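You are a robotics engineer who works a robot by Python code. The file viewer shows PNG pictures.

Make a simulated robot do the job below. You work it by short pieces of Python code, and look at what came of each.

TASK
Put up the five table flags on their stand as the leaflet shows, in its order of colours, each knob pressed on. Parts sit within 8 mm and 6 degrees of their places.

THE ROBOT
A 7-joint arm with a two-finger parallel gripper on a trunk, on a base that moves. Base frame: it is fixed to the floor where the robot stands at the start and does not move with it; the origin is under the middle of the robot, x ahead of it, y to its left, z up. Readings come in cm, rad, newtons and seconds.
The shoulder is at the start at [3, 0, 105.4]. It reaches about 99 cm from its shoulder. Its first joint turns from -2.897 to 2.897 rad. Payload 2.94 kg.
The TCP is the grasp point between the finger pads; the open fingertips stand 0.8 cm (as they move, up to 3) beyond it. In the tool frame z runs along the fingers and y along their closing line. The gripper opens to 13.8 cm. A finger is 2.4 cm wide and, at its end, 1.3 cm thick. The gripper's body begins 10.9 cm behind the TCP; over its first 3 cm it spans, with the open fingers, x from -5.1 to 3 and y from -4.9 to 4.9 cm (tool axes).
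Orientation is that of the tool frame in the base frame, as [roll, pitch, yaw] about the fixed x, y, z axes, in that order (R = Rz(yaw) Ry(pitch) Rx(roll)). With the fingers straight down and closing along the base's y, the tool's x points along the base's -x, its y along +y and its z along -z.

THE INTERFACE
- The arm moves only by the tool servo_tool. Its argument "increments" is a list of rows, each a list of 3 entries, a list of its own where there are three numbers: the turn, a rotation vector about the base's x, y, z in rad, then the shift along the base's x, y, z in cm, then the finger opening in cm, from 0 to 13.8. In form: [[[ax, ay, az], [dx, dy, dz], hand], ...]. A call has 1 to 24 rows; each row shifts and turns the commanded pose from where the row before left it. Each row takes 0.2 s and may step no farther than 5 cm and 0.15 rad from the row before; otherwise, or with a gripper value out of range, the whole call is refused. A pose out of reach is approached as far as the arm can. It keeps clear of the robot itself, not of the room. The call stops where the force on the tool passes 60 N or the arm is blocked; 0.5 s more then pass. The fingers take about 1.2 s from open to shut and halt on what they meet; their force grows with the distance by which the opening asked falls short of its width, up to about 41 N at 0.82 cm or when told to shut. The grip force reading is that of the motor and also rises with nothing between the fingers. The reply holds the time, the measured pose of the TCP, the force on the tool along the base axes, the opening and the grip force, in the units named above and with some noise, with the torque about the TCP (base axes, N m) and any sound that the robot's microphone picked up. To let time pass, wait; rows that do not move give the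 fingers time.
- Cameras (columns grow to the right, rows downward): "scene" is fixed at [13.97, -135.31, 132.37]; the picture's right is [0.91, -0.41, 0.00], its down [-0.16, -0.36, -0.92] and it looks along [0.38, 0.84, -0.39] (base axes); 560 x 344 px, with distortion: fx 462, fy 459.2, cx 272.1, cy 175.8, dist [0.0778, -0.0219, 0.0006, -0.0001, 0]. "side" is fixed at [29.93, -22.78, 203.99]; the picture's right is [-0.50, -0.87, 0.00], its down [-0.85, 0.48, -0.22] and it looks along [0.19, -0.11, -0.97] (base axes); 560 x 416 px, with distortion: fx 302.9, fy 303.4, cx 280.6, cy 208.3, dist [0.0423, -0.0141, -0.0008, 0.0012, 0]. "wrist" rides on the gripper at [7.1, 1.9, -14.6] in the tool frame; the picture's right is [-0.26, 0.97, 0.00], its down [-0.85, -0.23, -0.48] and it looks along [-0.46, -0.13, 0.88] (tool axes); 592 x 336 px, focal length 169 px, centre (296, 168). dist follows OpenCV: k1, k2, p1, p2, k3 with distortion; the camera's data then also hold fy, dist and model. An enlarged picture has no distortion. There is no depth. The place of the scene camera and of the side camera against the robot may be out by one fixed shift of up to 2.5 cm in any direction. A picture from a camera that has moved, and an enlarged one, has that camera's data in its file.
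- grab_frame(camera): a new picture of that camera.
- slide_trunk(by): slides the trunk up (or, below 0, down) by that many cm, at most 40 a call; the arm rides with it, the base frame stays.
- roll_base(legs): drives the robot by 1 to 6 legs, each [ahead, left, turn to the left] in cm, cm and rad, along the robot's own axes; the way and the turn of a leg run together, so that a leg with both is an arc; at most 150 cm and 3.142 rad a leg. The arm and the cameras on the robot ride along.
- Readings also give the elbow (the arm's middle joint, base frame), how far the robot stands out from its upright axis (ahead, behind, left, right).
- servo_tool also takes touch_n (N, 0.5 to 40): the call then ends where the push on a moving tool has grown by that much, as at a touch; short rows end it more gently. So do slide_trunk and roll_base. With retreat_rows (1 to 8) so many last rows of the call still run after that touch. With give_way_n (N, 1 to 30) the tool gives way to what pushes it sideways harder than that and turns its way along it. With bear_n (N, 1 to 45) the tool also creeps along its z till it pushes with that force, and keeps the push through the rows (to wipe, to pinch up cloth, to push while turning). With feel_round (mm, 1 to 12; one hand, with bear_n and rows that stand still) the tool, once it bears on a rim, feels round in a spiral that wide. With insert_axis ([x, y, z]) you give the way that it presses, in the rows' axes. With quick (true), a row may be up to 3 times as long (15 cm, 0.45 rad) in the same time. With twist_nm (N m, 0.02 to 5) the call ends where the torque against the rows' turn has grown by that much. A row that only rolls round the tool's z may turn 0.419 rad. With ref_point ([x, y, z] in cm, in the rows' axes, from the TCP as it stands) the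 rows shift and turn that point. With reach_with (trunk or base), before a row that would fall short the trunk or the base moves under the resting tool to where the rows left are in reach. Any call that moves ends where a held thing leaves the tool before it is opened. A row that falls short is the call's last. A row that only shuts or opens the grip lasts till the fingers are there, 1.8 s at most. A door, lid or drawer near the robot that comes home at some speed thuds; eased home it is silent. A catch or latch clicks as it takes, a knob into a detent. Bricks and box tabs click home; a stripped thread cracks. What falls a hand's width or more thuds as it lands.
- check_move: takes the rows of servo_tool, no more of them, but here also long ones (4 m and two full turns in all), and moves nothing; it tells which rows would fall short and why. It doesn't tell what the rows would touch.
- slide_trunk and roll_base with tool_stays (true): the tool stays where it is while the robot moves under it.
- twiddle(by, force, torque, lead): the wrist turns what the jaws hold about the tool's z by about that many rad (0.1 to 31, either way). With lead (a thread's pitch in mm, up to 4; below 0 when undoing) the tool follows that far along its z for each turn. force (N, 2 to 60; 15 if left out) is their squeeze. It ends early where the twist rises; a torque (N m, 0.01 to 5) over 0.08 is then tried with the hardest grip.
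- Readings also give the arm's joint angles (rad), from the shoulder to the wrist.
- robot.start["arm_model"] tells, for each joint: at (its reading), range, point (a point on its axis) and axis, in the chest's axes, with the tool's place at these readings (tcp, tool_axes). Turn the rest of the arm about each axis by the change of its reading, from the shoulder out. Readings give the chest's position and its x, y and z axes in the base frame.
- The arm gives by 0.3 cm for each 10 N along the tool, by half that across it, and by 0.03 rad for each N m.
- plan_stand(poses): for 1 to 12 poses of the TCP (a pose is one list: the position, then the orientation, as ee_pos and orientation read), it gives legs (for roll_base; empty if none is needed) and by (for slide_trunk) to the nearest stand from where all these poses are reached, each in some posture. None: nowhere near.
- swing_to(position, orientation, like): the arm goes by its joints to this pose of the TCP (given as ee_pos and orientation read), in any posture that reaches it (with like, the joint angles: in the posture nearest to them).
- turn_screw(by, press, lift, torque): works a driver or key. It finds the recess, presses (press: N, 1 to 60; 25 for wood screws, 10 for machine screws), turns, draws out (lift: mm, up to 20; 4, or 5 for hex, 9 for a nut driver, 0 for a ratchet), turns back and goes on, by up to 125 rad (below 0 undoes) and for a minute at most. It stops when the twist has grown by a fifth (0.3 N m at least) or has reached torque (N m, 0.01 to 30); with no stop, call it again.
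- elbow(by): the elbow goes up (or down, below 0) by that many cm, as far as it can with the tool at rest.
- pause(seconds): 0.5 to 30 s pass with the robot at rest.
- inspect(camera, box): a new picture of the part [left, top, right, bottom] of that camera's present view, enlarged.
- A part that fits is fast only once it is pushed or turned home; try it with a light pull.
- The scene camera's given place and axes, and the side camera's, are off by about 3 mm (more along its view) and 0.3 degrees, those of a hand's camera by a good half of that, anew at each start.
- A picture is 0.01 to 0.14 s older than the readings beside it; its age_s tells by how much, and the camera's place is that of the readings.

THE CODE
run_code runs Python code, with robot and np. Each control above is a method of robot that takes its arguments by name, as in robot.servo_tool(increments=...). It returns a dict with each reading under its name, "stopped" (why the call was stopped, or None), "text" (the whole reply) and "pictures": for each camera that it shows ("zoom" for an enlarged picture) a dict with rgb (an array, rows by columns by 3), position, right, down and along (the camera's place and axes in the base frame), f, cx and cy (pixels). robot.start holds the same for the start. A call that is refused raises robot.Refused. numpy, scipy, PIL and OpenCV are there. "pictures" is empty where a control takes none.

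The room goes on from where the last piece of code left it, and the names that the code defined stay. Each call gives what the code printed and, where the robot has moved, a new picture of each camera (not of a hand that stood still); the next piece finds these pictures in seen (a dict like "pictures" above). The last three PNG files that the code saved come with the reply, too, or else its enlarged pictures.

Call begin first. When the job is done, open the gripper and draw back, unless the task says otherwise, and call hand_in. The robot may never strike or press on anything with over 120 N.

Request:
begin()

```text
The code runs in /workdir/runs/start0.
t: 0.0
ee_pos: [15.55, -29.88, 102.82]
orientation: [3.13, -0.058, 3.14]
force: [-0.5, -0.2, 0.0]
moment: [0.03, 0.03, 0.01]
opening: 13.79
finger_force: 0.0
joint angles: [-0.129, -0.246, -1.112, 2.096, -0.279, 1.213, -0.857]
elbow: [-4.15, -4.0, 140.62]
trunk travel left (down, up): [-27.4, 17.9]
robot x, y, heading: [-0.15, -0.16, -0.001]
stands out: [28.3, 28.3, 28.3, 39.2]
chest position: [-0.02, -0.02, 105.37]
chest axes: [[1.0, 0.0, 0.0], [0.0, 1.0, 0.0], [0.0, 0.0, 1.0]]
at 0 s; pictures: scene, wrist, side
```

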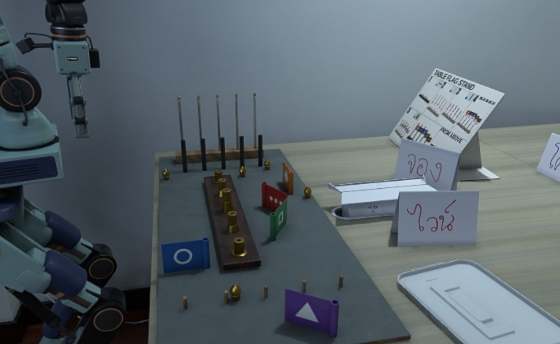

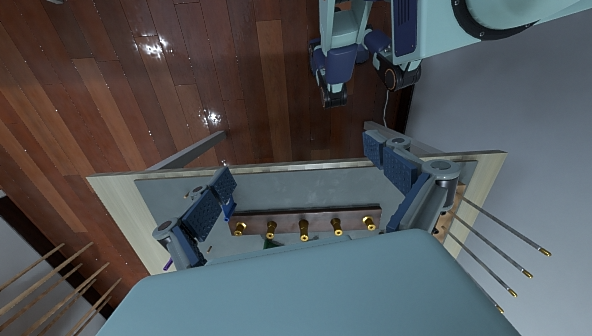

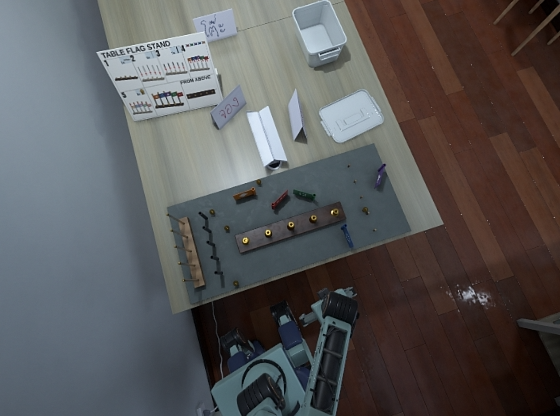

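```python
from PIL import Image
print(robot.start.keys())
print(robot.start['arm_model'])
def zoom(cam, box, name):
    r = robot.inspect(camera=cam, box=box)
    p = r['pictures']['zoom']
    Image.fromarray(p['rgb']).save(name)
    print(name, p['rgb'].shape, {k:(np.round(v,3) if k!='rgb' and not isinstance(v,str) else None) for k,v in p.items() if k!='rgb'})
    return p
z1=zoom('side',[90,25,230,130],'a.png')
z2=zoom('scene',[380,60,510,170],'b.png')
z3=zoom('side',[155,130,425,320],'c.png')
```

```text
dict_keys(['stopped', 'text', 't', 'ee_pos', 'orientation', 'force', 'moment', 'opening', 'finger_force', 'joint angles', 'elbow', 'trunk travel left (down, up)', 'robot x, y, heading', 'stands out', 'chest position', 'chest axes', 'pictures', 'arm_model'])
{'at': [-0.12968, -0.24592, -1.11125, 2.09649, -0.27855, 1.21265, -0.85678], 'range': [[-2.86234, 2.86234], [-1.46608, 2.05949], [-2.56563, 2.56563], [0.03491, 2.56563], [-2.86234, 2.86234], [-2.00713, 2.00713], [-3.00197, 3.00197]], 'point': [[3.0, 0.0, -14.0], [3.0, 0.0, 0.0], [0.39, -0.34, 10.48], [-3.83, -3.98, 35.29], [3.0, -13.4, 33.94], [17.05, -30.18, 24.58], [16.64, -30.09, 17.59]], 'axis': [[0.0, 0.0, -1.0], [-0.1292, 0.9916, 0.0], [-0.2414, -0.0315, 0.9699], [0.8047, 0.5522, 0.2182], [0.5904, -0.7049, -0.3933], [0.7562, 0.6534, -0.0358], [-0.0573, 0.0116, -0.9983]], 'slides': [False, False, False, False, False, False, False], 'tcp': [15.49, -29.86, -2.58], 'tool_axes': [[-0.9984, 0.002, 0.0574], [0.0026, 0.9999, 0.0115], [-0.0573, 0.0116, -0.9983]]}
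a.png (414, 560, 3) {'position': array([ 29.93, -22.78, 203.99]), 'right': array([-0.496, -0.869,  0.   ]), 'down': array([-0.846,  0.483, -0.224]), 'along': array([ 0.195, -0.111, -0.975]), 'f': np.float64(1212.4), 'cx': np.float64(756.1), 'cy': np.float64(721.4), 'age_s': np.float64(0.104)}
b.png (344, 560, 3) {'position': array([  13.97, -135.31,  132.37]), 'right': array([ 0.912, -0.409,  0.   ]), 'down': array([-0.161, -0.36 , -0.919]), 'along': array([ 0.376,  0.839, -0.394]), 'f': np.float64(1446.1), 'cx': np.float64(-253.2), 'cy': np.float64(361.6), 'age_s': np.float64(0.111)}
c.png (414, 560, 3) {'position': array([ 29.93, -22.78, 203.99]), 'right': array([-0.496, -0.869,  0.   ]), 'down': array([-0.846,  0.483, -0.224]), 'along': array([ 0.195, -0.111, -0.975]), 'f': np.float64(633.1), 'cx': np.float64(261.1), 'cy': np.float64(172.2), 'age_s': np.float64(0.104)}
at 0 s; pictures: a.png, b.png, c.png
```

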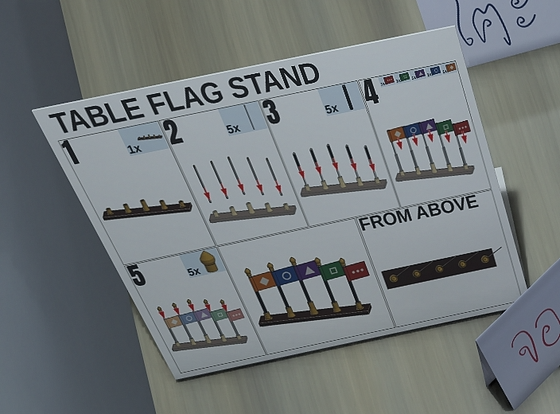

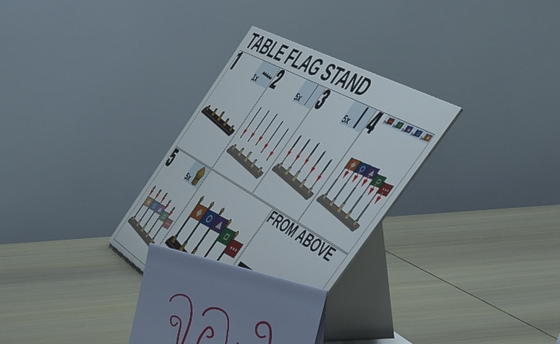

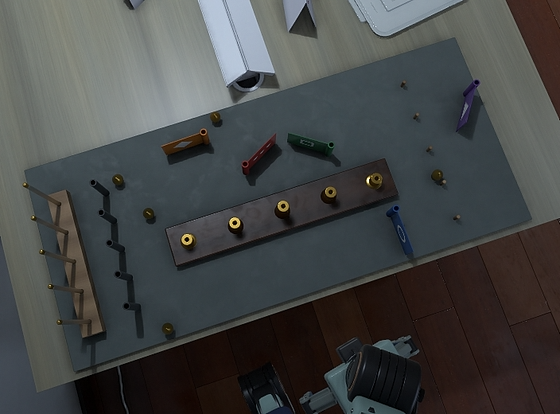

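```python
z1=zoom('side',[145,70,225,120],'a.png')
z2=zoom('side',[165,40,220,80],'b.png')
z3=zoom('side',[105,50,175,120],'c.png')
for n in 'abc':
    im=Image.open(n+'.png'); im.resize((im.width*2,im.height*2),Image.LANCZOS).save(n+'.png')
```

```text
a.png (414, 560, 3) {'position': array([ 29.93, -22.78, 203.99]), 'right': array([-0.496, -0.869,  0.   ]), 'down': array([-0.846,  0.483, -0.224]), 'along': array([ 0.195, -0.111, -0.975]), 'f': np.float64(2141.6), 'cx': np.float64(949.7), 'cy': np.float64(998.4), 'age_s': np.float64(0.104)}
b.png (414, 560, 3) {'position': array([ 29.93, -22.78, 203.99]), 'right': array([-0.496, -0.869,  0.   ]), 'down': array([-0.846,  0.483, -0.224]), 'along': array([ 0.195, -0.111, -0.975]), 'f': np.float64(3116.1), 'cx': np.float64(1176.7), 'cy': np.float64(1710.6), 'age_s': np.float64(0.104)}
c.png (414, 560, 3) {'position': array([ 29.93, -22.78, 203.99]), 'right': array([-0.496, -0.869,  0.   ]), 'down': array([-0.846,  0.483, -0.224]), 'along': array([ 0.195, -0.111, -0.975]), 'f': np.float64(1819.2), 'cx': np.float64(1113.5), 'cy': np.float64(935.2), 'age_s': np.float64(0.104)}
at 0 s; pictures: a.png, b.png, c.png
```

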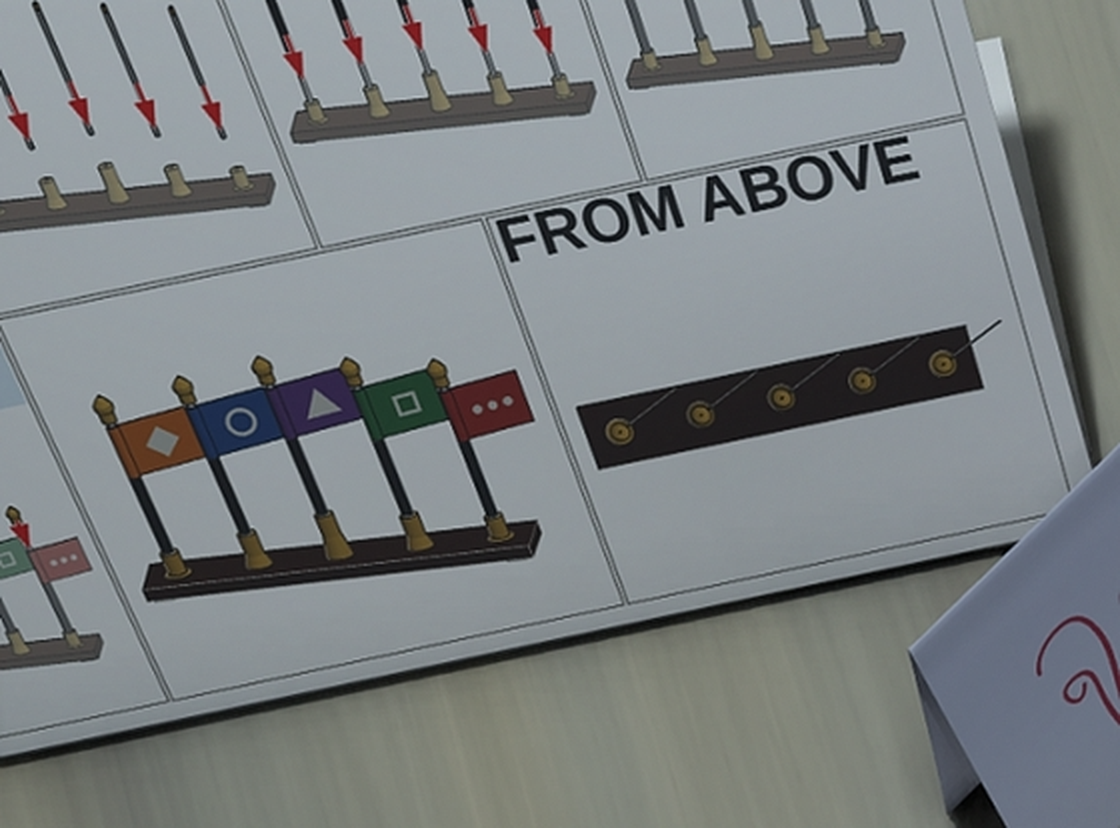

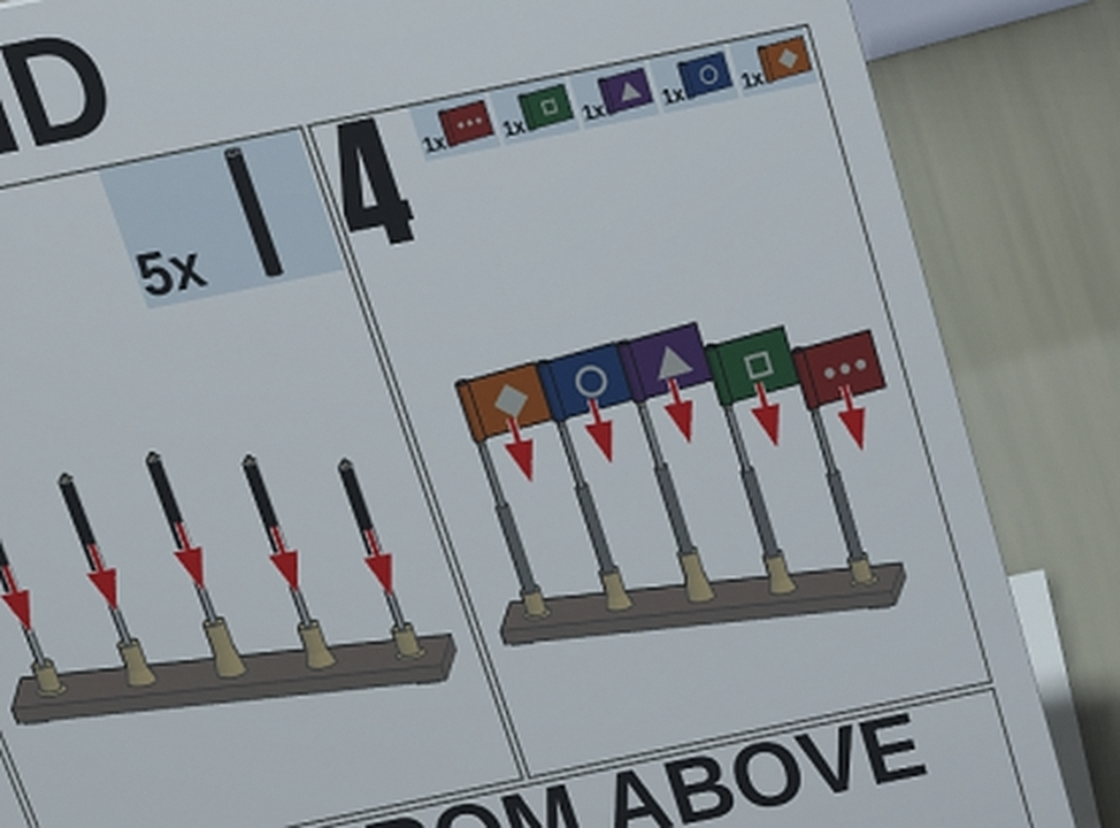

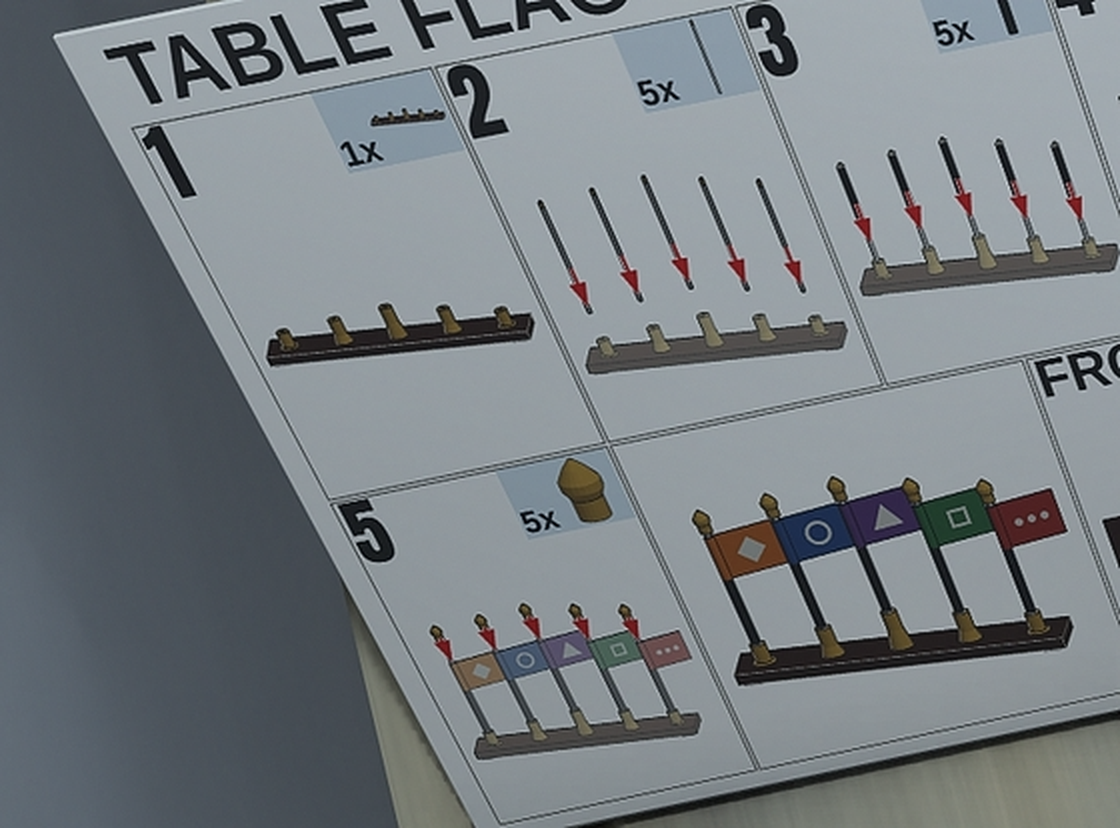

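```python
z1=zoom('scene',[150,85,290,185],'a.png')
z2=zoom('scene',[150,160,320,275],'b.png')
z3=zoom('scene',[150,230,360,344],'c.png')
for n in 'abc':
    im=Image.open(n+'.png'); im.resize((im.width*2,im.height*2),Image.LANCZOS).save(n+'.png')
```

```text
a.png (344, 560, 3) {'position': array([  13.97, -135.31,  132.37]), 'right': array([ 0.912, -0.409,  0.   ]), 'down': array([-0.161, -0.36 , -0.919]), 'along': array([ 0.376,  0.839, -0.394]), 'f': np.float64(1581.9), 'cx': np.float64(457.1), 'cy': np.float64(311.8), 'age_s': np.float64(0.111)}
b.png (344, 560, 3) {'position': array([  13.97, -135.31,  132.37]), 'right': array([ 0.912, -0.409,  0.   ]), 'down': array([-0.161, -0.36 , -0.919]), 'along': array([ 0.376,  0.839, -0.394]), 'f': np.float64(1376.9), 'cx': np.float64(389.5), 'cy': np.float64(47.4), 'age_s': np.float64(0.111)}
c.png (344, 560, 3) {'position': array([  13.97, -135.31,  132.37]), 'right': array([ 0.912, -0.409,  0.   ]), 'down': array([-0.161, -0.36 , -0.919]), 'along': array([ 0.376,  0.839, -0.394]), 'f': np.float64(1238.8), 'cx': np.float64(325.2), 'cy': np.float64(-125.4), 'age_s': np.float64(0.111)}
at 0 s; pictures: a.png, b.png, c.png
```

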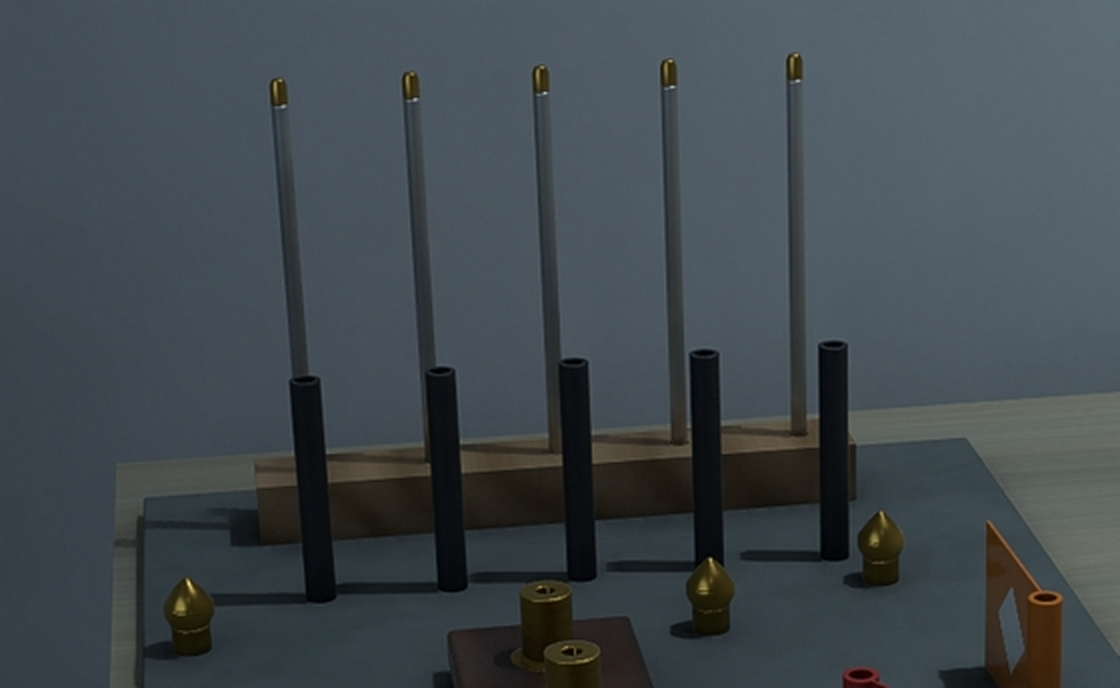

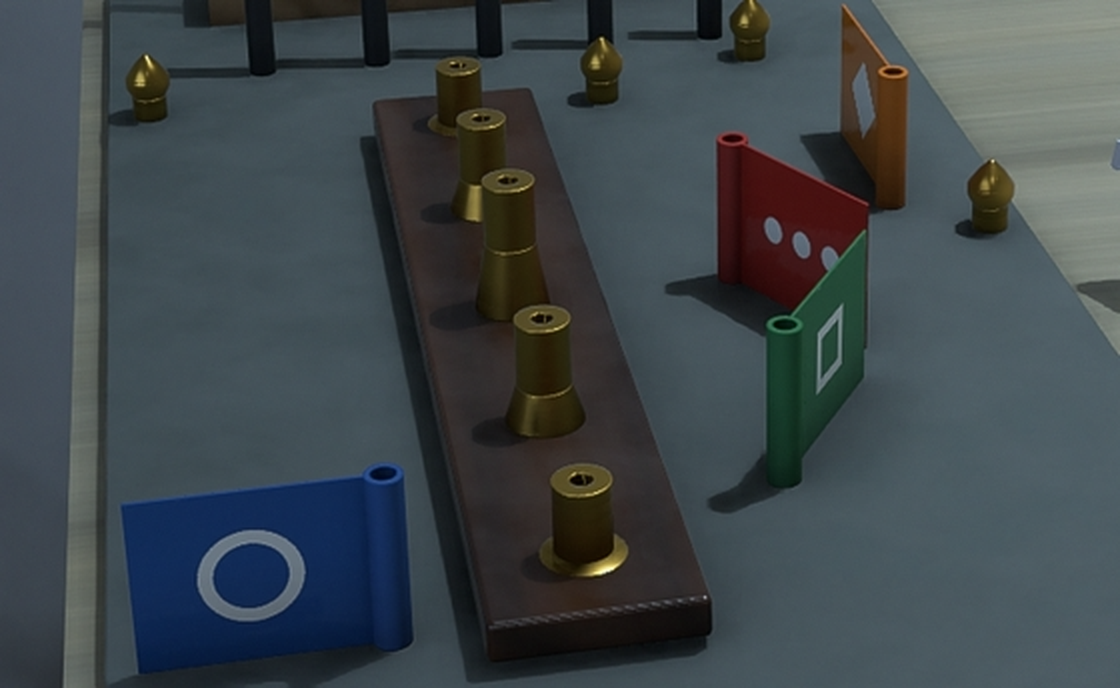

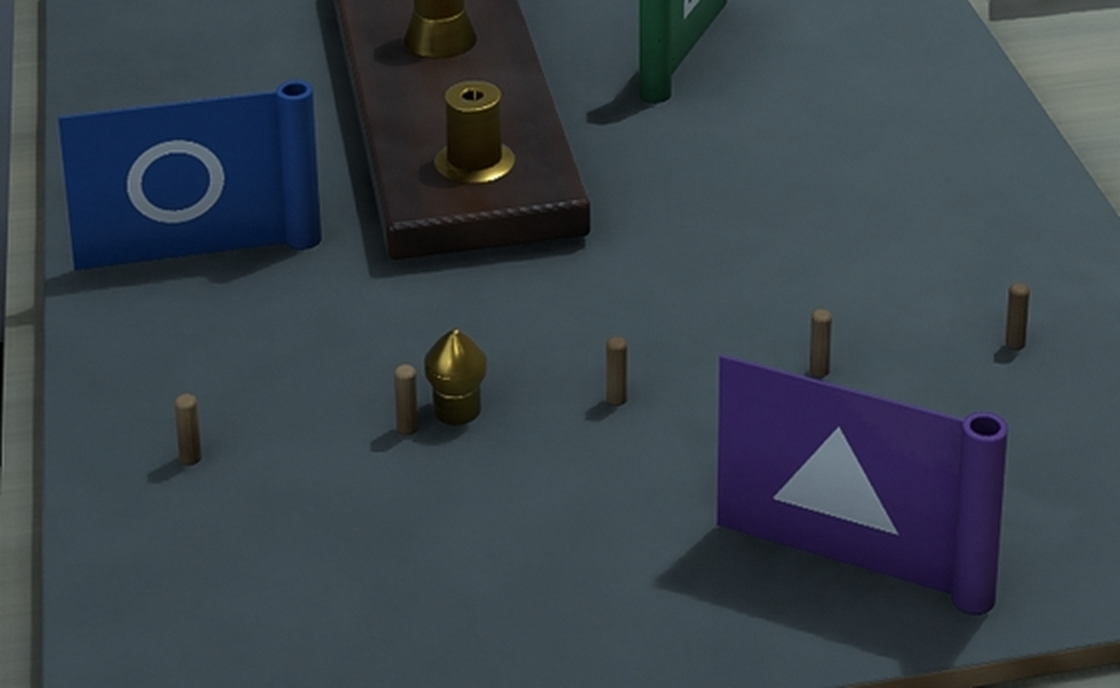

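```python
s1=zoom('side',[160,195,270,305],'a.png')
s2=zoom('side',[225,170,355,265],'b.png')
s3=zoom('side',[310,150,410,255],'c.png')
for n in 'abc':
    im=Image.open(n+'.png'); im.resize((im.width*2,im.height*2),Image.LANCZOS).save(n+'.png')
```

```text
a.png (414, 560, 3) {'position': array([ 29.93, -22.78, 203.99]), 'right': array([-0.496, -0.869,  0.   ]), 'down': array([-0.846,  0.483, -0.224]), 'along': array([ 0.195, -0.111, -0.975]), 'f': np.float64(1144.2), 'cx': np.float64(526.5), 'cy': np.float64(49.9), 'age_s': np.float64(0.104)}
b.png (414, 560, 3) {'position': array([ 29.93, -22.78, 203.99]), 'right': array([-0.496, -0.869,  0.   ]), 'down': array([-0.846,  0.483, -0.224]), 'along': array([ 0.195, -0.111, -0.975]), 'f': np.float64(1307.9), 'cx': np.float64(239.7), 'cy': np.float64(167.0), 'age_s': np.float64(0.104)}
c.png (414, 560, 3) {'position': array([ 29.93, -22.78, 203.99]), 'right': array([-0.496, -0.869,  0.   ]), 'down': array([-0.846,  0.483, -0.224]), 'along': array([ 0.195, -0.111, -0.975]), 'f': np.float64(1197.7), 'cx': np.float64(-31.8), 'cy': np.float64(229.5), 'age_s': np.float64(0.104)}
at 0 s; pictures: a.png, b.png, c.png
```

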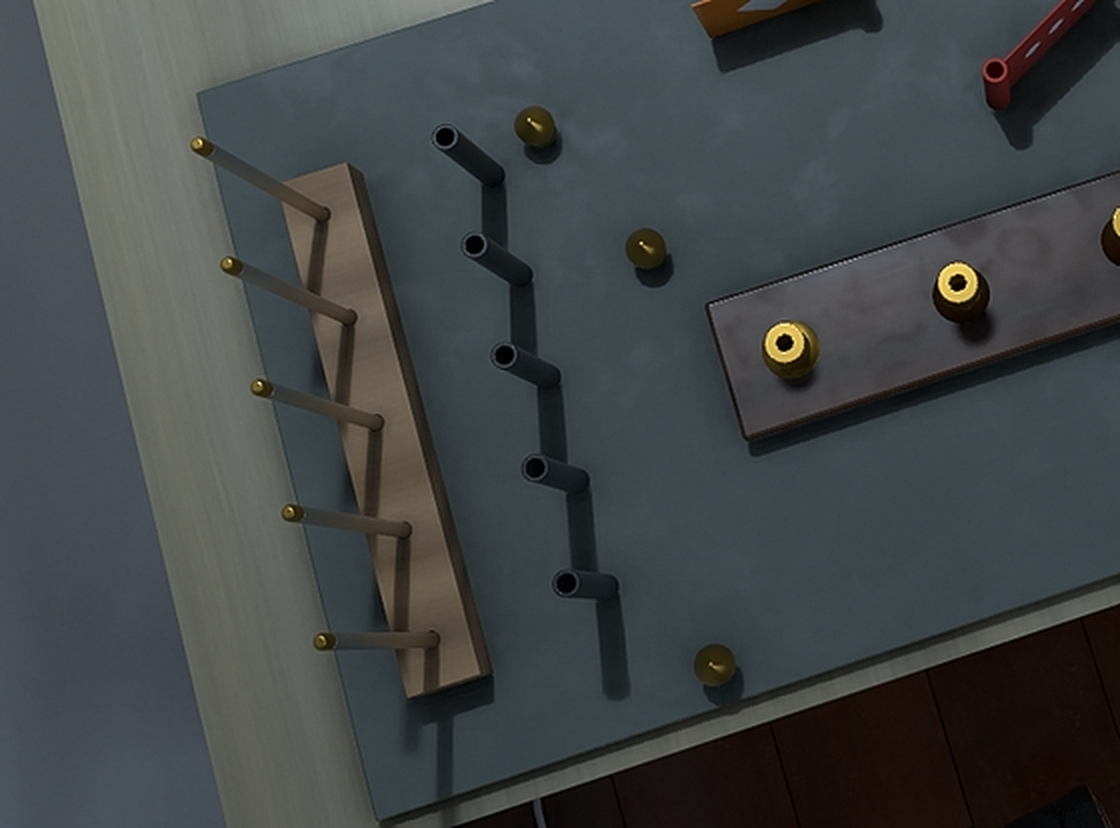

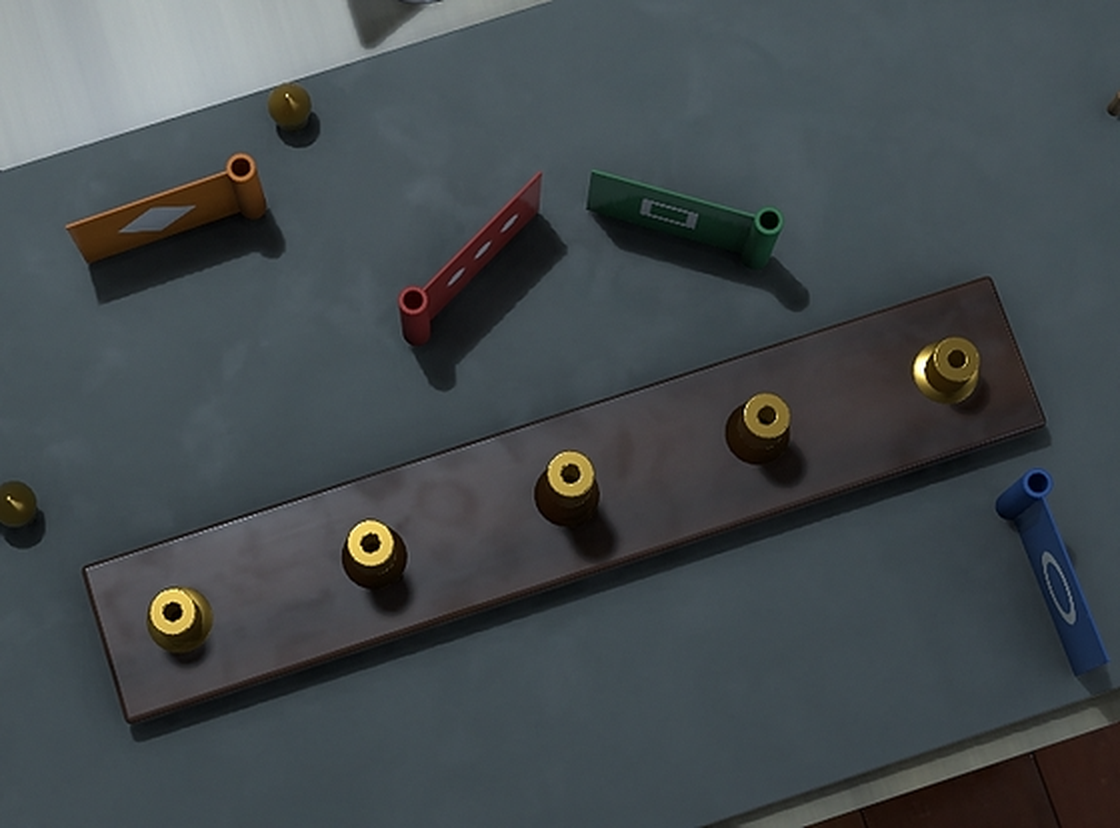

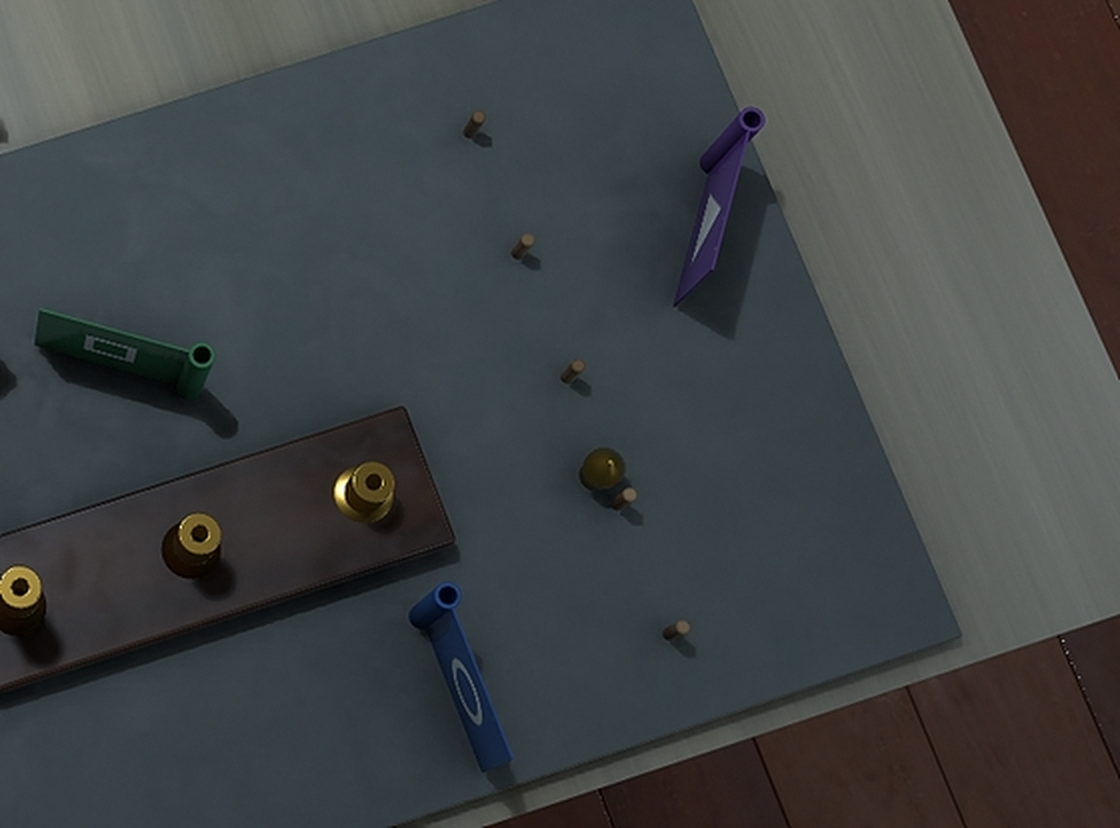

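```python
import cv2
from scipy.spatial.transform import Rotation as Rot
np.set_printoptions(precision=3, suppress=True, linewidth=160)
def ray(p,u,v,s=1):
    u=(u+0.5)/s-0.5; v=(v+0.5)/s-0.5
    x=(u-p['cx'])/p['f']; y=(v-p['cy'])/p.get('fy',p['f'])
    if 'dist' in p and p['dist'] is not None:
        q=cv2.undistortPoints(np.array([[[x,y]]],float),np.eye(3),np.array(p['dist'],float))[0,0]; x,y=q
    d=np.array(p['along'])+x*np.array(p['right'])+y*np.array(p['down'])
    return np.array(p['position'],float), d/np.linalg.norm(d)
def tri(rays):
    A=np.zeros((3,3));b=np.zeros(3)
    for o,d in rays:
        M=np.eye(3)-np.outer(d,d);A+=M;b+=M@o
    X=np.linalg.solve(A,b)
    return X,[round(float(np.linalg.norm((np.eye(3)-np.outer(d,d))@(X-o))),2) for o,d in rays]
def onz(r,z):
    o,d=r; return o+d*(z-o[2])/d[2]
def proj(p,X):
    d=np.array(X,float)-np.array(p['position'])
    z=d@np.array(p['along']); x=d@np.array(p['right'])/z; y=d@np.array(p['down'])/z
    if 'dist' in p and p['dist'] is not None:
        k1,k2,p1,p2,k3=p['dist'];r2=x*x+y*y;c=1+k1*r2+k2*r2*r2+k3*r2**3
        x,y=x*c+2*p1*x*y+p2*(r2+2*x*x),y*c+p1*(r2+2*y*y)+2*p2*x*y
    return np.array([p['cx']+p['f']*x,p['cy']+p.get('fy',p['f'])*y])
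pts={
'poletip1':(z1,278,80,s1,322,641),'poletip2':(z1,410,73,s1,290,513),'poletip3':(z1,541,67,s1,259,387),'poletip4':(z1,669,61,s1,228,265),'poletip5':(z1,794,55,s1,198,145),
'polebase3':(z1,556,451,s1,376,423),'polebase4':(z1,679,442,s1,349,317),'polebase5':(z1,799,433,s1,323,214),
'sl1':(z1,305,380,s1,566,583),'sl2':(z1,440,371,s1,535,468),'sl3':(z1,573,362,s1,504,355),'sl4':(z1,704,353,s1,474,245),'sl5':(z1,833,345,s1,445,137),
'sock1':(z2,458,65,s2,172,611),'sock2':(z2,481,118,s2,371,543),'sock3':(z2,508,180,s2,570,473),'sock4':(z2,542,318,s2,766,415),'sock5':(z2,581,479,s2,956,358),
'orange':(z2,893,71,s2,240,166),'orangeE':(z2,843,5,s2,67,227),'red':(z2,732,138,s2,413,300),'redE':(z2,867,204,s2,541,173),'green':(z2,785,324,s2,768,219),'greenE':(z2,864,231,s2,593,172),
'blue':(z2,384,472,s2,1037,483),'blueE':(z2,123,504,s2,1105,662),'purple':(z3,985,426,s3,752,119),'purpleE':(z3,720,357,s3,714,268),'purpleEb':(z3,718,526,s3,675,305),
'knobA':(z1,187,577,s1,713,664),'knobB':(z1,710,557,s1,642,243),'knobC':(z1,881,511,s1,530,121),'knobD':(z2,992,159,s2,289,97),'knobE':(z3,456,329,s3,611,463),
'peg1':(z3,186,398,s3,683,627),'peg2':(z3,405,369,s3,629,495),'peg3':(z3,617,341,s3,577,367),'peg4':(z3,821,313,s3,527,240),'peg5':(z3,1019,287,s3,479,118),
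'matc':(z1,967,438,s1,198,93),'matc2':(z1,145,498,s1,378,820),
'standc':(z2,709,598,s2,990,278),'standc2':(z2,487,625,s2,1045,424),'standc3':(z2,374,101,s2,128,721),'standc4':(z2,529,89,s2,83,570)}
P0={}
for k,(a,u,v,b,u2,v2) in pts.items():
    X,e=tri([ray(a,u,v,2),ray(b,u2,v2,2)]);P0[k]=X;print(k,X,e)
print({k:v for k,v in robot.start['pictures']['wrist'].items() if k!='rgb'})
print({k:v for k,v in robot.start['pictures']['scene'].items() if k!='rgb'})
print({k:v for k,v in robot.start['pictures']['side'].items() if k!='rgb'})
```

```text
poletip1 [45.636  6.076 98.397] [0.02, 0.02]
poletip2 [51.473  4.882 98.412] [0.02, 0.02]
poletip3 [57.357  3.668 98.386] [0.02, 0.02]
poletip4 [63.219  2.505 98.357] [0.03, 0.03]
poletip5 [69.067  1.316 98.351] [0.07, 0.07]
polebase3 [57.298  3.746 79.512] [0.09, 0.09]
polebase4 [63.206  2.509 79.515] [0.1, 0.1]
polebase5 [69.053  1.269 79.535] [0.11, 0.11]
sl1 [43.827 -2.633 86.988] [0.03, 0.03]
sl2 [49.669 -3.851 86.982] [0.05, 0.05]
sl3 [55.541 -5.048 86.975] [0.07, 0.07]
sl4 [61.398 -6.252 86.976] [0.08, 0.08]
sl5 [67.264 -7.474 86.943] [0.09, 0.09]
sock1 [ 49.901 -17.577  81.583] [0.07, 0.07]
sock2 [ 47.891 -27.198  83.01 ] [0.05, 0.05]
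sock3 [ 45.952 -36.747  84.393] [0.07, 0.07]
sock4 [ 43.965 -46.322  83.019] [0.06, 0.06]
sock5 [ 41.975 -55.916  81.679] [0.08, 0.08]
orange [ 66.797 -30.579  83.373] [0.14, 0.14]
orangeE [ 68.284 -21.968  83.317] [0.1, 0.1]
red [ 56.955 -34.563  83.395] [0.09, 0.09]
redE [ 59.395 -42.978  83.393] [0.07, 0.07]
green [ 51.996 -51.239  83.416] [0.11, 0.11]
greenE [ 58.202 -45.173  83.371] [0.07, 0.07]
blue [ 34.927 -55.559  83.482] [0.01, 0.01]
blueE [ 26.362 -53.826  83.393] [0.02, 0.02]
purple [ 48.52  -83.444  83.547] [0.1, 0.1]
purpleE [ 42.606 -77.055  83.539] [0.11, 0.11]
purpleEb [ 42.617 -77.045  76.764] [0.1, 0.1]
knobA [37.136 -6.262 80.021] [0.0, 0.0]
knobB [ 58.821 -13.316  79.996] [0.08, 0.08]
knobC [ 68.026 -11.068  79.919] [0.06, 0.06]
knobD [ 69.828 -34.638  80.015] [0.07, 0.07]
knobE [ 36.796 -67.849  80.139] [0.02, 0.02]
peg1 [ 27.555 -66.586  79.259] [0.01, 0.01]
peg2 [ 34.871 -68.05   79.202] [0.02, 0.02]
peg3 [ 42.173 -69.529  79.151] [0.02, 0.02]
peg4 [ 49.49  -71.051  79.187] [0.08, 0.08]
peg5 [ 56.756 -72.588  79.181] [0.07, 0.07]
matc [79.953  5.035 76.42 ] [0.09, 0.09]
matc2 [39.028 13.487 76.507] [0.01, 0.01]
standc [ 44.921 -60.367  78.612] [0.04, 0.04]
standc2 [ 37.363 -58.779  78.611] [0.04, 0.04]
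standc3 [ 46.836 -13.152  78.493] [0.06, 0.06]
standc4 [ 54.351 -14.661  78.407] [0.02, 0.02]
{'position': array([  9.31, -28.16, 117.93]), 'right': array([ 0.263,  0.965, -0.004]), 'down': array([ 0.874, -0.236,  0.424]), 'along': array([ 0.408, -0.115, -0.906]), 'f': 169.2, 'cx': 296.0, 'cy': 168.0, 'age_s': 0.027}
{'position': array([  13.97, -135.31,  132.37]), 'right': array([ 0.912, -0.409,  0.   ]), 'down': array([-0.161, -0.36 , -0.919]), 'along': array([ 0.376,  0.839, -0.394]), 'f': 462.0, 'cx': 272.1, 'cy': 175.8, 'fy': 459.2, 'dist': array([ 0.078, -0.022,  0.001, -0.   ,  0.   ]), 'model': 'radial', 'age_s': 0.111}
{'position': array([ 29.93, -22.78, 203.99]), 'right': array([-0.496, -0.869,  0.   ]), 'down': array([-0.847,  0.483, -0.224]), 'along': array([ 0.195, -0.111, -0.975]), 'f': 302.9, 'cx': 280.6, 'cy': 208.3, 'fy': 303.4, 'dist': array([ 0.042, -0.014, -0.001,  0.001,  0.   ]), 'model': 'radial', 'age_s': 0.104}
at 0 s; pictures: none, as the robot has not moved
```

```python
RD=np.diag([-1.,1.,-1.])
def Rdown(yaw_deg=0): return Rot.from_euler('z',np.radians(yaw_deg)).as_matrix()@RD
S={'last':robot.start,'open':13.8}
def upd(r):
    S['last']=r; return r
def pos(): return np.array(S['last']['ee_pos'],float)
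def rot(): return Rot.from_euler('xyz',S['last']['orientation']).as_matrix()
def brief(r,tag=''):
    snd=[l for l in r['text'].split('\n') if 'sound' in l.lower() or 'heard' in l.lower() or 'felt' in l.lower()]
    print(tag,'t',r['t'],'pos',r['ee_pos'],'ori',r['orientation'],'F',r['force'],'M',r['moment'],'op',r['opening'],'gf',r['finger_force'],'stop',r['stopped'],*snd)
def rows_to(p,R=None,op=None,step=3.0,astep=0.12,p0=None,R0=None):
    p0=pos() if p0 is None else p0; R0=rot() if R0 is None else R0
    d=np.array(p,float)-p0
    w=np.zeros(3) if R is None else Rot.from_matrix(R@R0.T).as_rotvec()
    n=int(max(1,np.ceil(np.linalg.norm(d)/step),np.ceil(np.linalg.norm(w)/astep)))
    op=S['open'] if op is None else op
    return [[(w/n).tolist(),(d/n).tolist(),float(op)] for i in range(n)]
def run_rows(rows,**kw):
    for i in range(0,len(rows),24):
        r=upd(robot.servo_tool(increments=rows[i:i+24],**kw)); S['open']=rows[min(i+23,len(rows)-1)][2]
        if r['stopped']: break
    return r
def move(p,R=None,op=None,step=3.0,astep=0.12,quiet=False,**kw):
    r=run_rows(rows_to(p,R,op,step,astep),**kw)
    if not quiet or r['stopped']: brief(r,'move')
    return r
def grip(op,n=1):
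    r=run_rows([[[0,0,0],[0,0,0],float(op)]]*n); brief(r,'grip'); return r
print(robot.check_move(increments=[[[0,0,0],[25,-5,10],13.8]])['text'])
r=move([20,-31,112],Rdown(0))
r=move([40,-36,112],Rdown(0))
print(r['text'])
```

```text
every row is in reach
move t 1.3 pos [19.89, -30.88, 112.12] ori [3.141, -0.003, 3.138] F [-0.1, -0.1, -0.2] M [0.0, 0.02, 0.0] op 13.79 gf 0.0 stop None
move t 3.2 pos [39.9, -36.07, 111.98] ori [3.139, 0.0, -3.137] F [0.0, 0.2, -1.2] M [-0.02, -0.03, -0.02] op 13.79 gf 0.0 stop None
t: 3.2
ee_pos: [39.9, -36.07, 111.98]
orientation: [3.139, 0.0, -3.137]
force: [0.0, 0.2, -1.2]
moment: [-0.02, -0.03, -0.02]
opening: 13.79
finger_force: 0.0
joint angles: [0.143, 0.546, -1.031, 1.243, 0.463, 1.595, -1.096]
elbow: [22.5, -5.89, 135.39]
joints allow a turn about the tool's z of: [4.363, -2.094]
trunk travel left (down, up): [-27.4, 17.9]
robot x, y, heading: [-0.15, -0.16, -0.001]
stands out: [45.1, 28.3, 28.3, 45.4]
chest position: [-0.05, -0.01, 105.35]
chest axes: [[1.0, 0.0, 0.0003], [0.0, 1.0, -0.0001], [-0.0003, 0.0001, 1.0]]
at 3 s; pictures: scene, wrist, side
```

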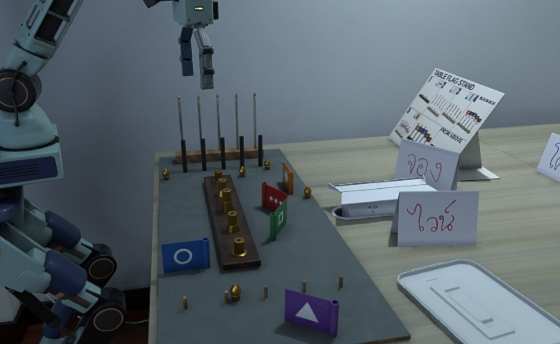

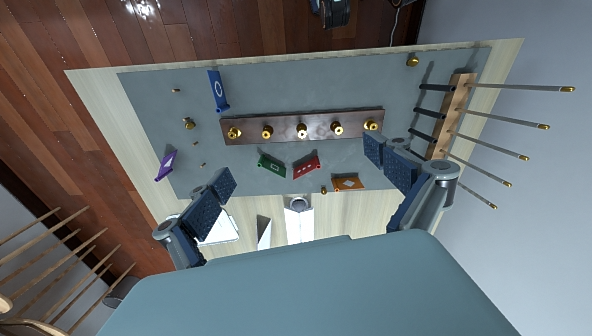

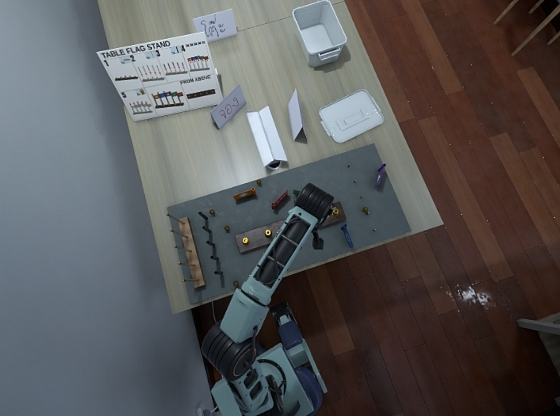

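```python
SZ={'wrist':(592,336),'scene':(560,344),'side':(560,416)}
def camnow(cam):
    return robot.grab_frame(camera=cam)['pictures'][cam]
def zoom_at(cam,X,k=6,base=None):
    b=base if base is not None else camnow(cam)
    u,v=proj(b,X); W,H=SZ[cam]; w,h=W/k,H/k
    l=min(max(u-w/2,0),W-w); t=min(max(v-h/2,0),H-h)
    r=robot.inspect(camera=cam,box=[float(l),float(t),float(l+w),float(t+h)])
    p=r['pictures']['zoom']; p['cam']=cam
    return p
def save(imgs,name,cols=2,s=1):
    imgs=[i['rgb'] if isinstance(i,dict) else i for i in imgs]
    h=max(i.shape[0] for i in imgs); w=max(i.shape[1] for i in imgs)
    rows=(len(imgs)+cols-1)//cols
    M=np.zeros((rows*h,min(cols,len(imgs))*w,3),np.uint8)
    for n,i in enumerate(imgs):
        M[n//cols*h:n//cols*h+i.shape[0],n%cols*w:n%cols*w+i.shape[1]]=i
    im=Image.fromarray(M)
    if s!=1: im=im.resize((int(im.width*s),int(im.height*s)),Image.LANCZOS)
    im.save(name)
b=camnow('wrist')
print({k:v for k,v in b.items() if k!='rgb'})
ws=[zoom_at('wrist',P0[k],6,b) for k in ['sock1','sock3','sock5','poletip1']]
for w,k in zip(ws,['sock1','sock3','sock5','poletip1']):
    print(k,proj(w,P0[k]),w['f'],w['position'],w['along'])
save(ws,'a.png')
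r=robot.grab_frame(camera='wrist'); print(r['text']); print(r.keys())
```

```text
{'position': array([ 32.75, -34.19, 126.67]), 'right': array([0.257, 0.966, 0.002]), 'down': array([ 0.849, -0.227,  0.477]), 'along': array([ 0.461, -0.121, -0.879]), 'f': 169.2, 'cx': 296.0, 'cy': 168.0, 'age_s': 0.053}
sock1 [296.001 167.842] 1014.6 [ 32.75 -34.19 126.67] [ 0.461 -0.121 -0.879]
sock3 [296.077 168.287] 1015.0 [ 32.75 -34.19 126.67] [ 0.461 -0.121 -0.879]
sock5 [296.264 167.873] 1014.6 [ 32.75 -34.19 126.67] [ 0.461 -0.121 -0.879]
poletip1 [467.526 168.299] 1014.6 [ 32.75 -34.19 126.67] [ 0.461 -0.121 -0.879]
taken
dict_keys(['stopped', 'text', 'taken', 'pictures'])
at 3 s; pictures: a.png
```

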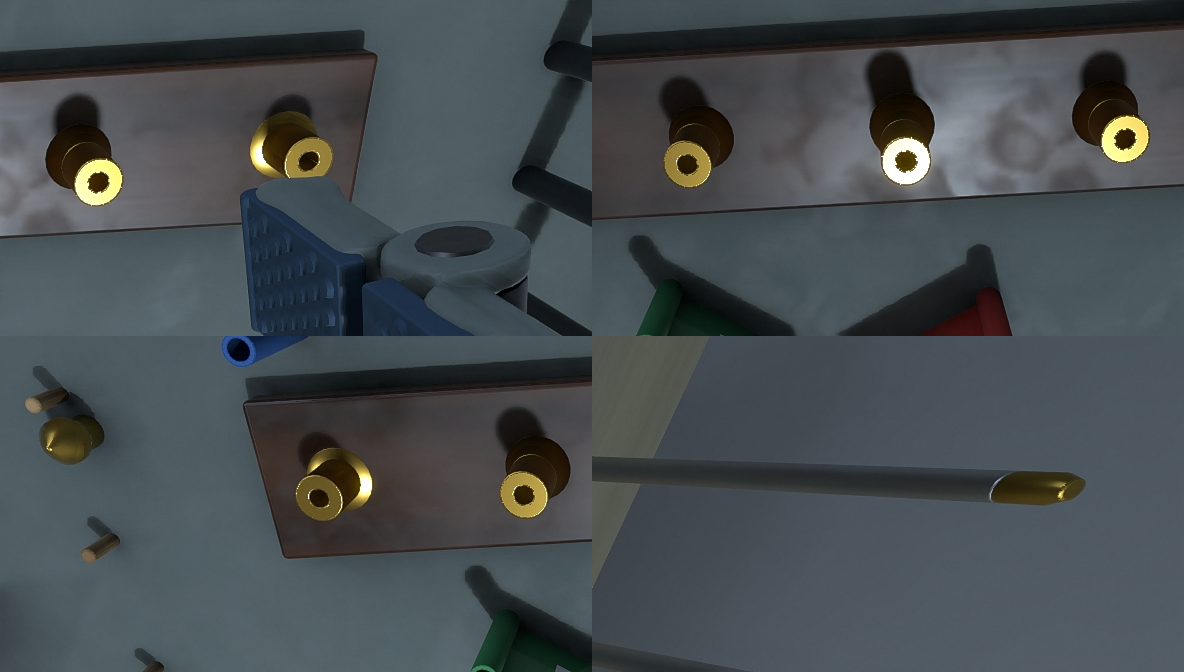

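```python
def ortho(p,C,half=2.0,res=0.02):
    n=int(round(half/res)); g=np.arange(-n,n+1)*res
    X,Y=np.meshgrid(C[0]+g,C[1]+g)   # col->x,row->y
    D=np.stack([X,Y,np.full_like(X,C[2])],-1)-np.array(p['position'])
    z=D@p['along']; u=p['cx']+p['f']*(D@p['right'])/z; v=p['cy']+p['f']*(D@p['down'])/z
    return cv2.remap(p['rgb'],u.astype(np.float32),v.astype(np.float32),cv2.INTER_CUBIC,borderMode=cv2.BORDER_REPLICATE),n,res
def ringfit(p,C,radii,signs,search=1.5,res=0.02):
    im,n,res=ortho(p,C,search+max(radii)+0.3,res)
    g=np.sqrt(im.astype(np.float32).max(2)+3); g=cv2.GaussianBlur(g,(0,0),1.5)
    gx=cv2.Sobel(g,cv2.CV_32F,1,0); gy=cv2.Sobel(g,cv2.CV_32F,0,1)
    mag=np.sqrt(gx*gx+gy*gy); sc=1/np.sqrt(mag+0.5); gx*=sc; gy*=sc
    m=int(max(radii)/res)+6; yy,xx=np.mgrid[-m:m+1,-m:m+1]; rr=np.hypot(xx,yy)+1e-6
    K=sum(s*np.exp(-((rr-r/res)/1.5)**2/2)/(r/res) for r,s in zip(radii,signs))
    Sx=cv2.filter2D(gx,-1,(K*xx/rr).astype(np.float32))+cv2.filter2D(gy,-1,(K*yy/rr).astype(np.float32))
    k=int(search/res); sub=Sx[n-k:n+k+1,n-k:n+k+1]; i,j=np.unravel_index(sub.argmax(),sub.shape); i+=n-k; j+=n-k
    dj=0.5*(Sx[i,j-1]-Sx[i,j+1])/(Sx[i,j-1]-2*Sx[i,j]+Sx[i,j+1]); di=0.5*(Sx[i-1,j]-Sx[i+1,j])/(Sx[i-1,j]-2*Sx[i,j]+Sx[i+1,j])
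    di=np.clip(di,-1,1); dj=np.clip(dj,-1,1)
    X=np.array([C[0]+(j+dj-n)*res,C[1]+(i+di-n)*res,C[2]])
    vis=im.copy()
    for r in radii: cv2.circle(vis,(int(round((j+dj)*16)),int(round((i+di)*16))),int(r/res*16),(0,255,255),1,cv2.LINE_AA,4)
    h=int((max(radii)+0.3)/res); vis=vis[max(i-h,0):i+h,max(j-h,0):j+h]
    return X,float(Sx[i,j]),cv2.resize(vis,(130,130))
VIEWS=[]
LM=['sock1','sock2','sock3','sock4','sock5','sl1','sl3','sl5','orange','red','green','blue','purple']
def collect(keys=LM):
    robot_r=upd(robot.pause(seconds=0.5))
    b=camnow('wrist'); v={'pos':pos(),'R':rot(),'base':b,'z':{}}
    for k in keys:
        d=P0[k]-b['position']
        if d@b['along']<5: continue
        u,w=proj(b,P0[k])
        if 20<u<570 and 12<w<228: v['z'][k]=zoom_at('wrist',P0[k],6,b)
    VIEWS.append(v); print(len(VIEWS),list(v['z']))
collect()
move([46,-36,100],Rdown(0)); collect()
move([46,-45,100],Rdown(-90)); collect()
move([46,-36,104],Rdown(-170)); collect()
vis=[]
for v in VIEWS:
    for k,p in v['z'].items():
        if k.startswith('sock'):
            X,s,im=ringfit(p,P0[k],[0.43,1.0],[1,-1]); vis.append(im); print(k,X-P0[k],round(s,1))
save(vis,'a.png',cols=5)
```

```text
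1 ['sock1', 'sock2', 'sock3', 'sock4', 'sock5', 'sl1', 'sl3', 'sl5', 'orange', 'red', 'green', 'blue', 'purple']
move t 5.2 pos [46.23, -35.92, 100.0] ori [3.139, -0.002, 3.138] F [0.4, -0.1, -0.2] M [0.02, 0.0, 0.01] op 13.79 gf 0.1 stop None
2 ['sock1', 'sock2', 'sock3', 'sock4', 'sock5', 'sl1', 'sl3', 'sl5', 'orange', 'red', 'green', 'blue', 'purple']
move t 8.9 pos [45.64, -45.19, 100.02] ori [-3.139, 0.002, 1.569] F [0.0, 0.0, -0.3] M [-0.01, -0.06, 0.01] op 13.79 gf 0.1 stop None
3 ['sock3', 'sock4', 'sock5', 'red', 'green', 'blue']
move t 12.2 pos [46.27, -35.99, 103.92] ori [-3.135, -0.003, 0.172] F [-0.4, 0.5, 0.1] M [0.0, -0.01, -0.03] op 13.79 gf 0.1 stop None
4 ['sock1', 'sock2', 'sock3', 'sock4', 'sock5', 'sl1', 'sl3', 'red', 'green', 'blue', 'purple']
sock1 [-0.201  0.329  0.   ] 92.9
sock2 [-0.136  0.525  0.   ] 129.7
sock3 [-0.129  0.659  0.   ] 111.1
sock4 [-0.06  0.83  0.  ] 108.3
sock5 [-0.009  1.024  0.   ] 60.8
sock1 [-0.107  0.155  0.   ] 83.0
sock2 [-0.032  0.426  0.   ] 128.5
sock3 [-0.005  0.65   0.   ] 131.6
sock4 [0.083 0.899 0.   ] 81.7
sock5 [0.157 1.161 0.   ] 80.6
sock3 [-0.158  0.547  0.   ] 86.2
sock4 [-0.101  0.831  0.   ] 47.5
sock5 [0.005 1.12  0.   ] 76.8
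sock1 [-0.277  0.459  0.   ] 56.5
sock2 [-0.157  0.706  0.   ] 58.6
sock3 [-0.111  0.925  0.   ] 56.8
sock4 [-0.022  1.183  0.   ] 42.3
sock5 [0.073 1.454 0.   ] 52.5
at 13 s; pictures: scene, wrist, side, a.png
```

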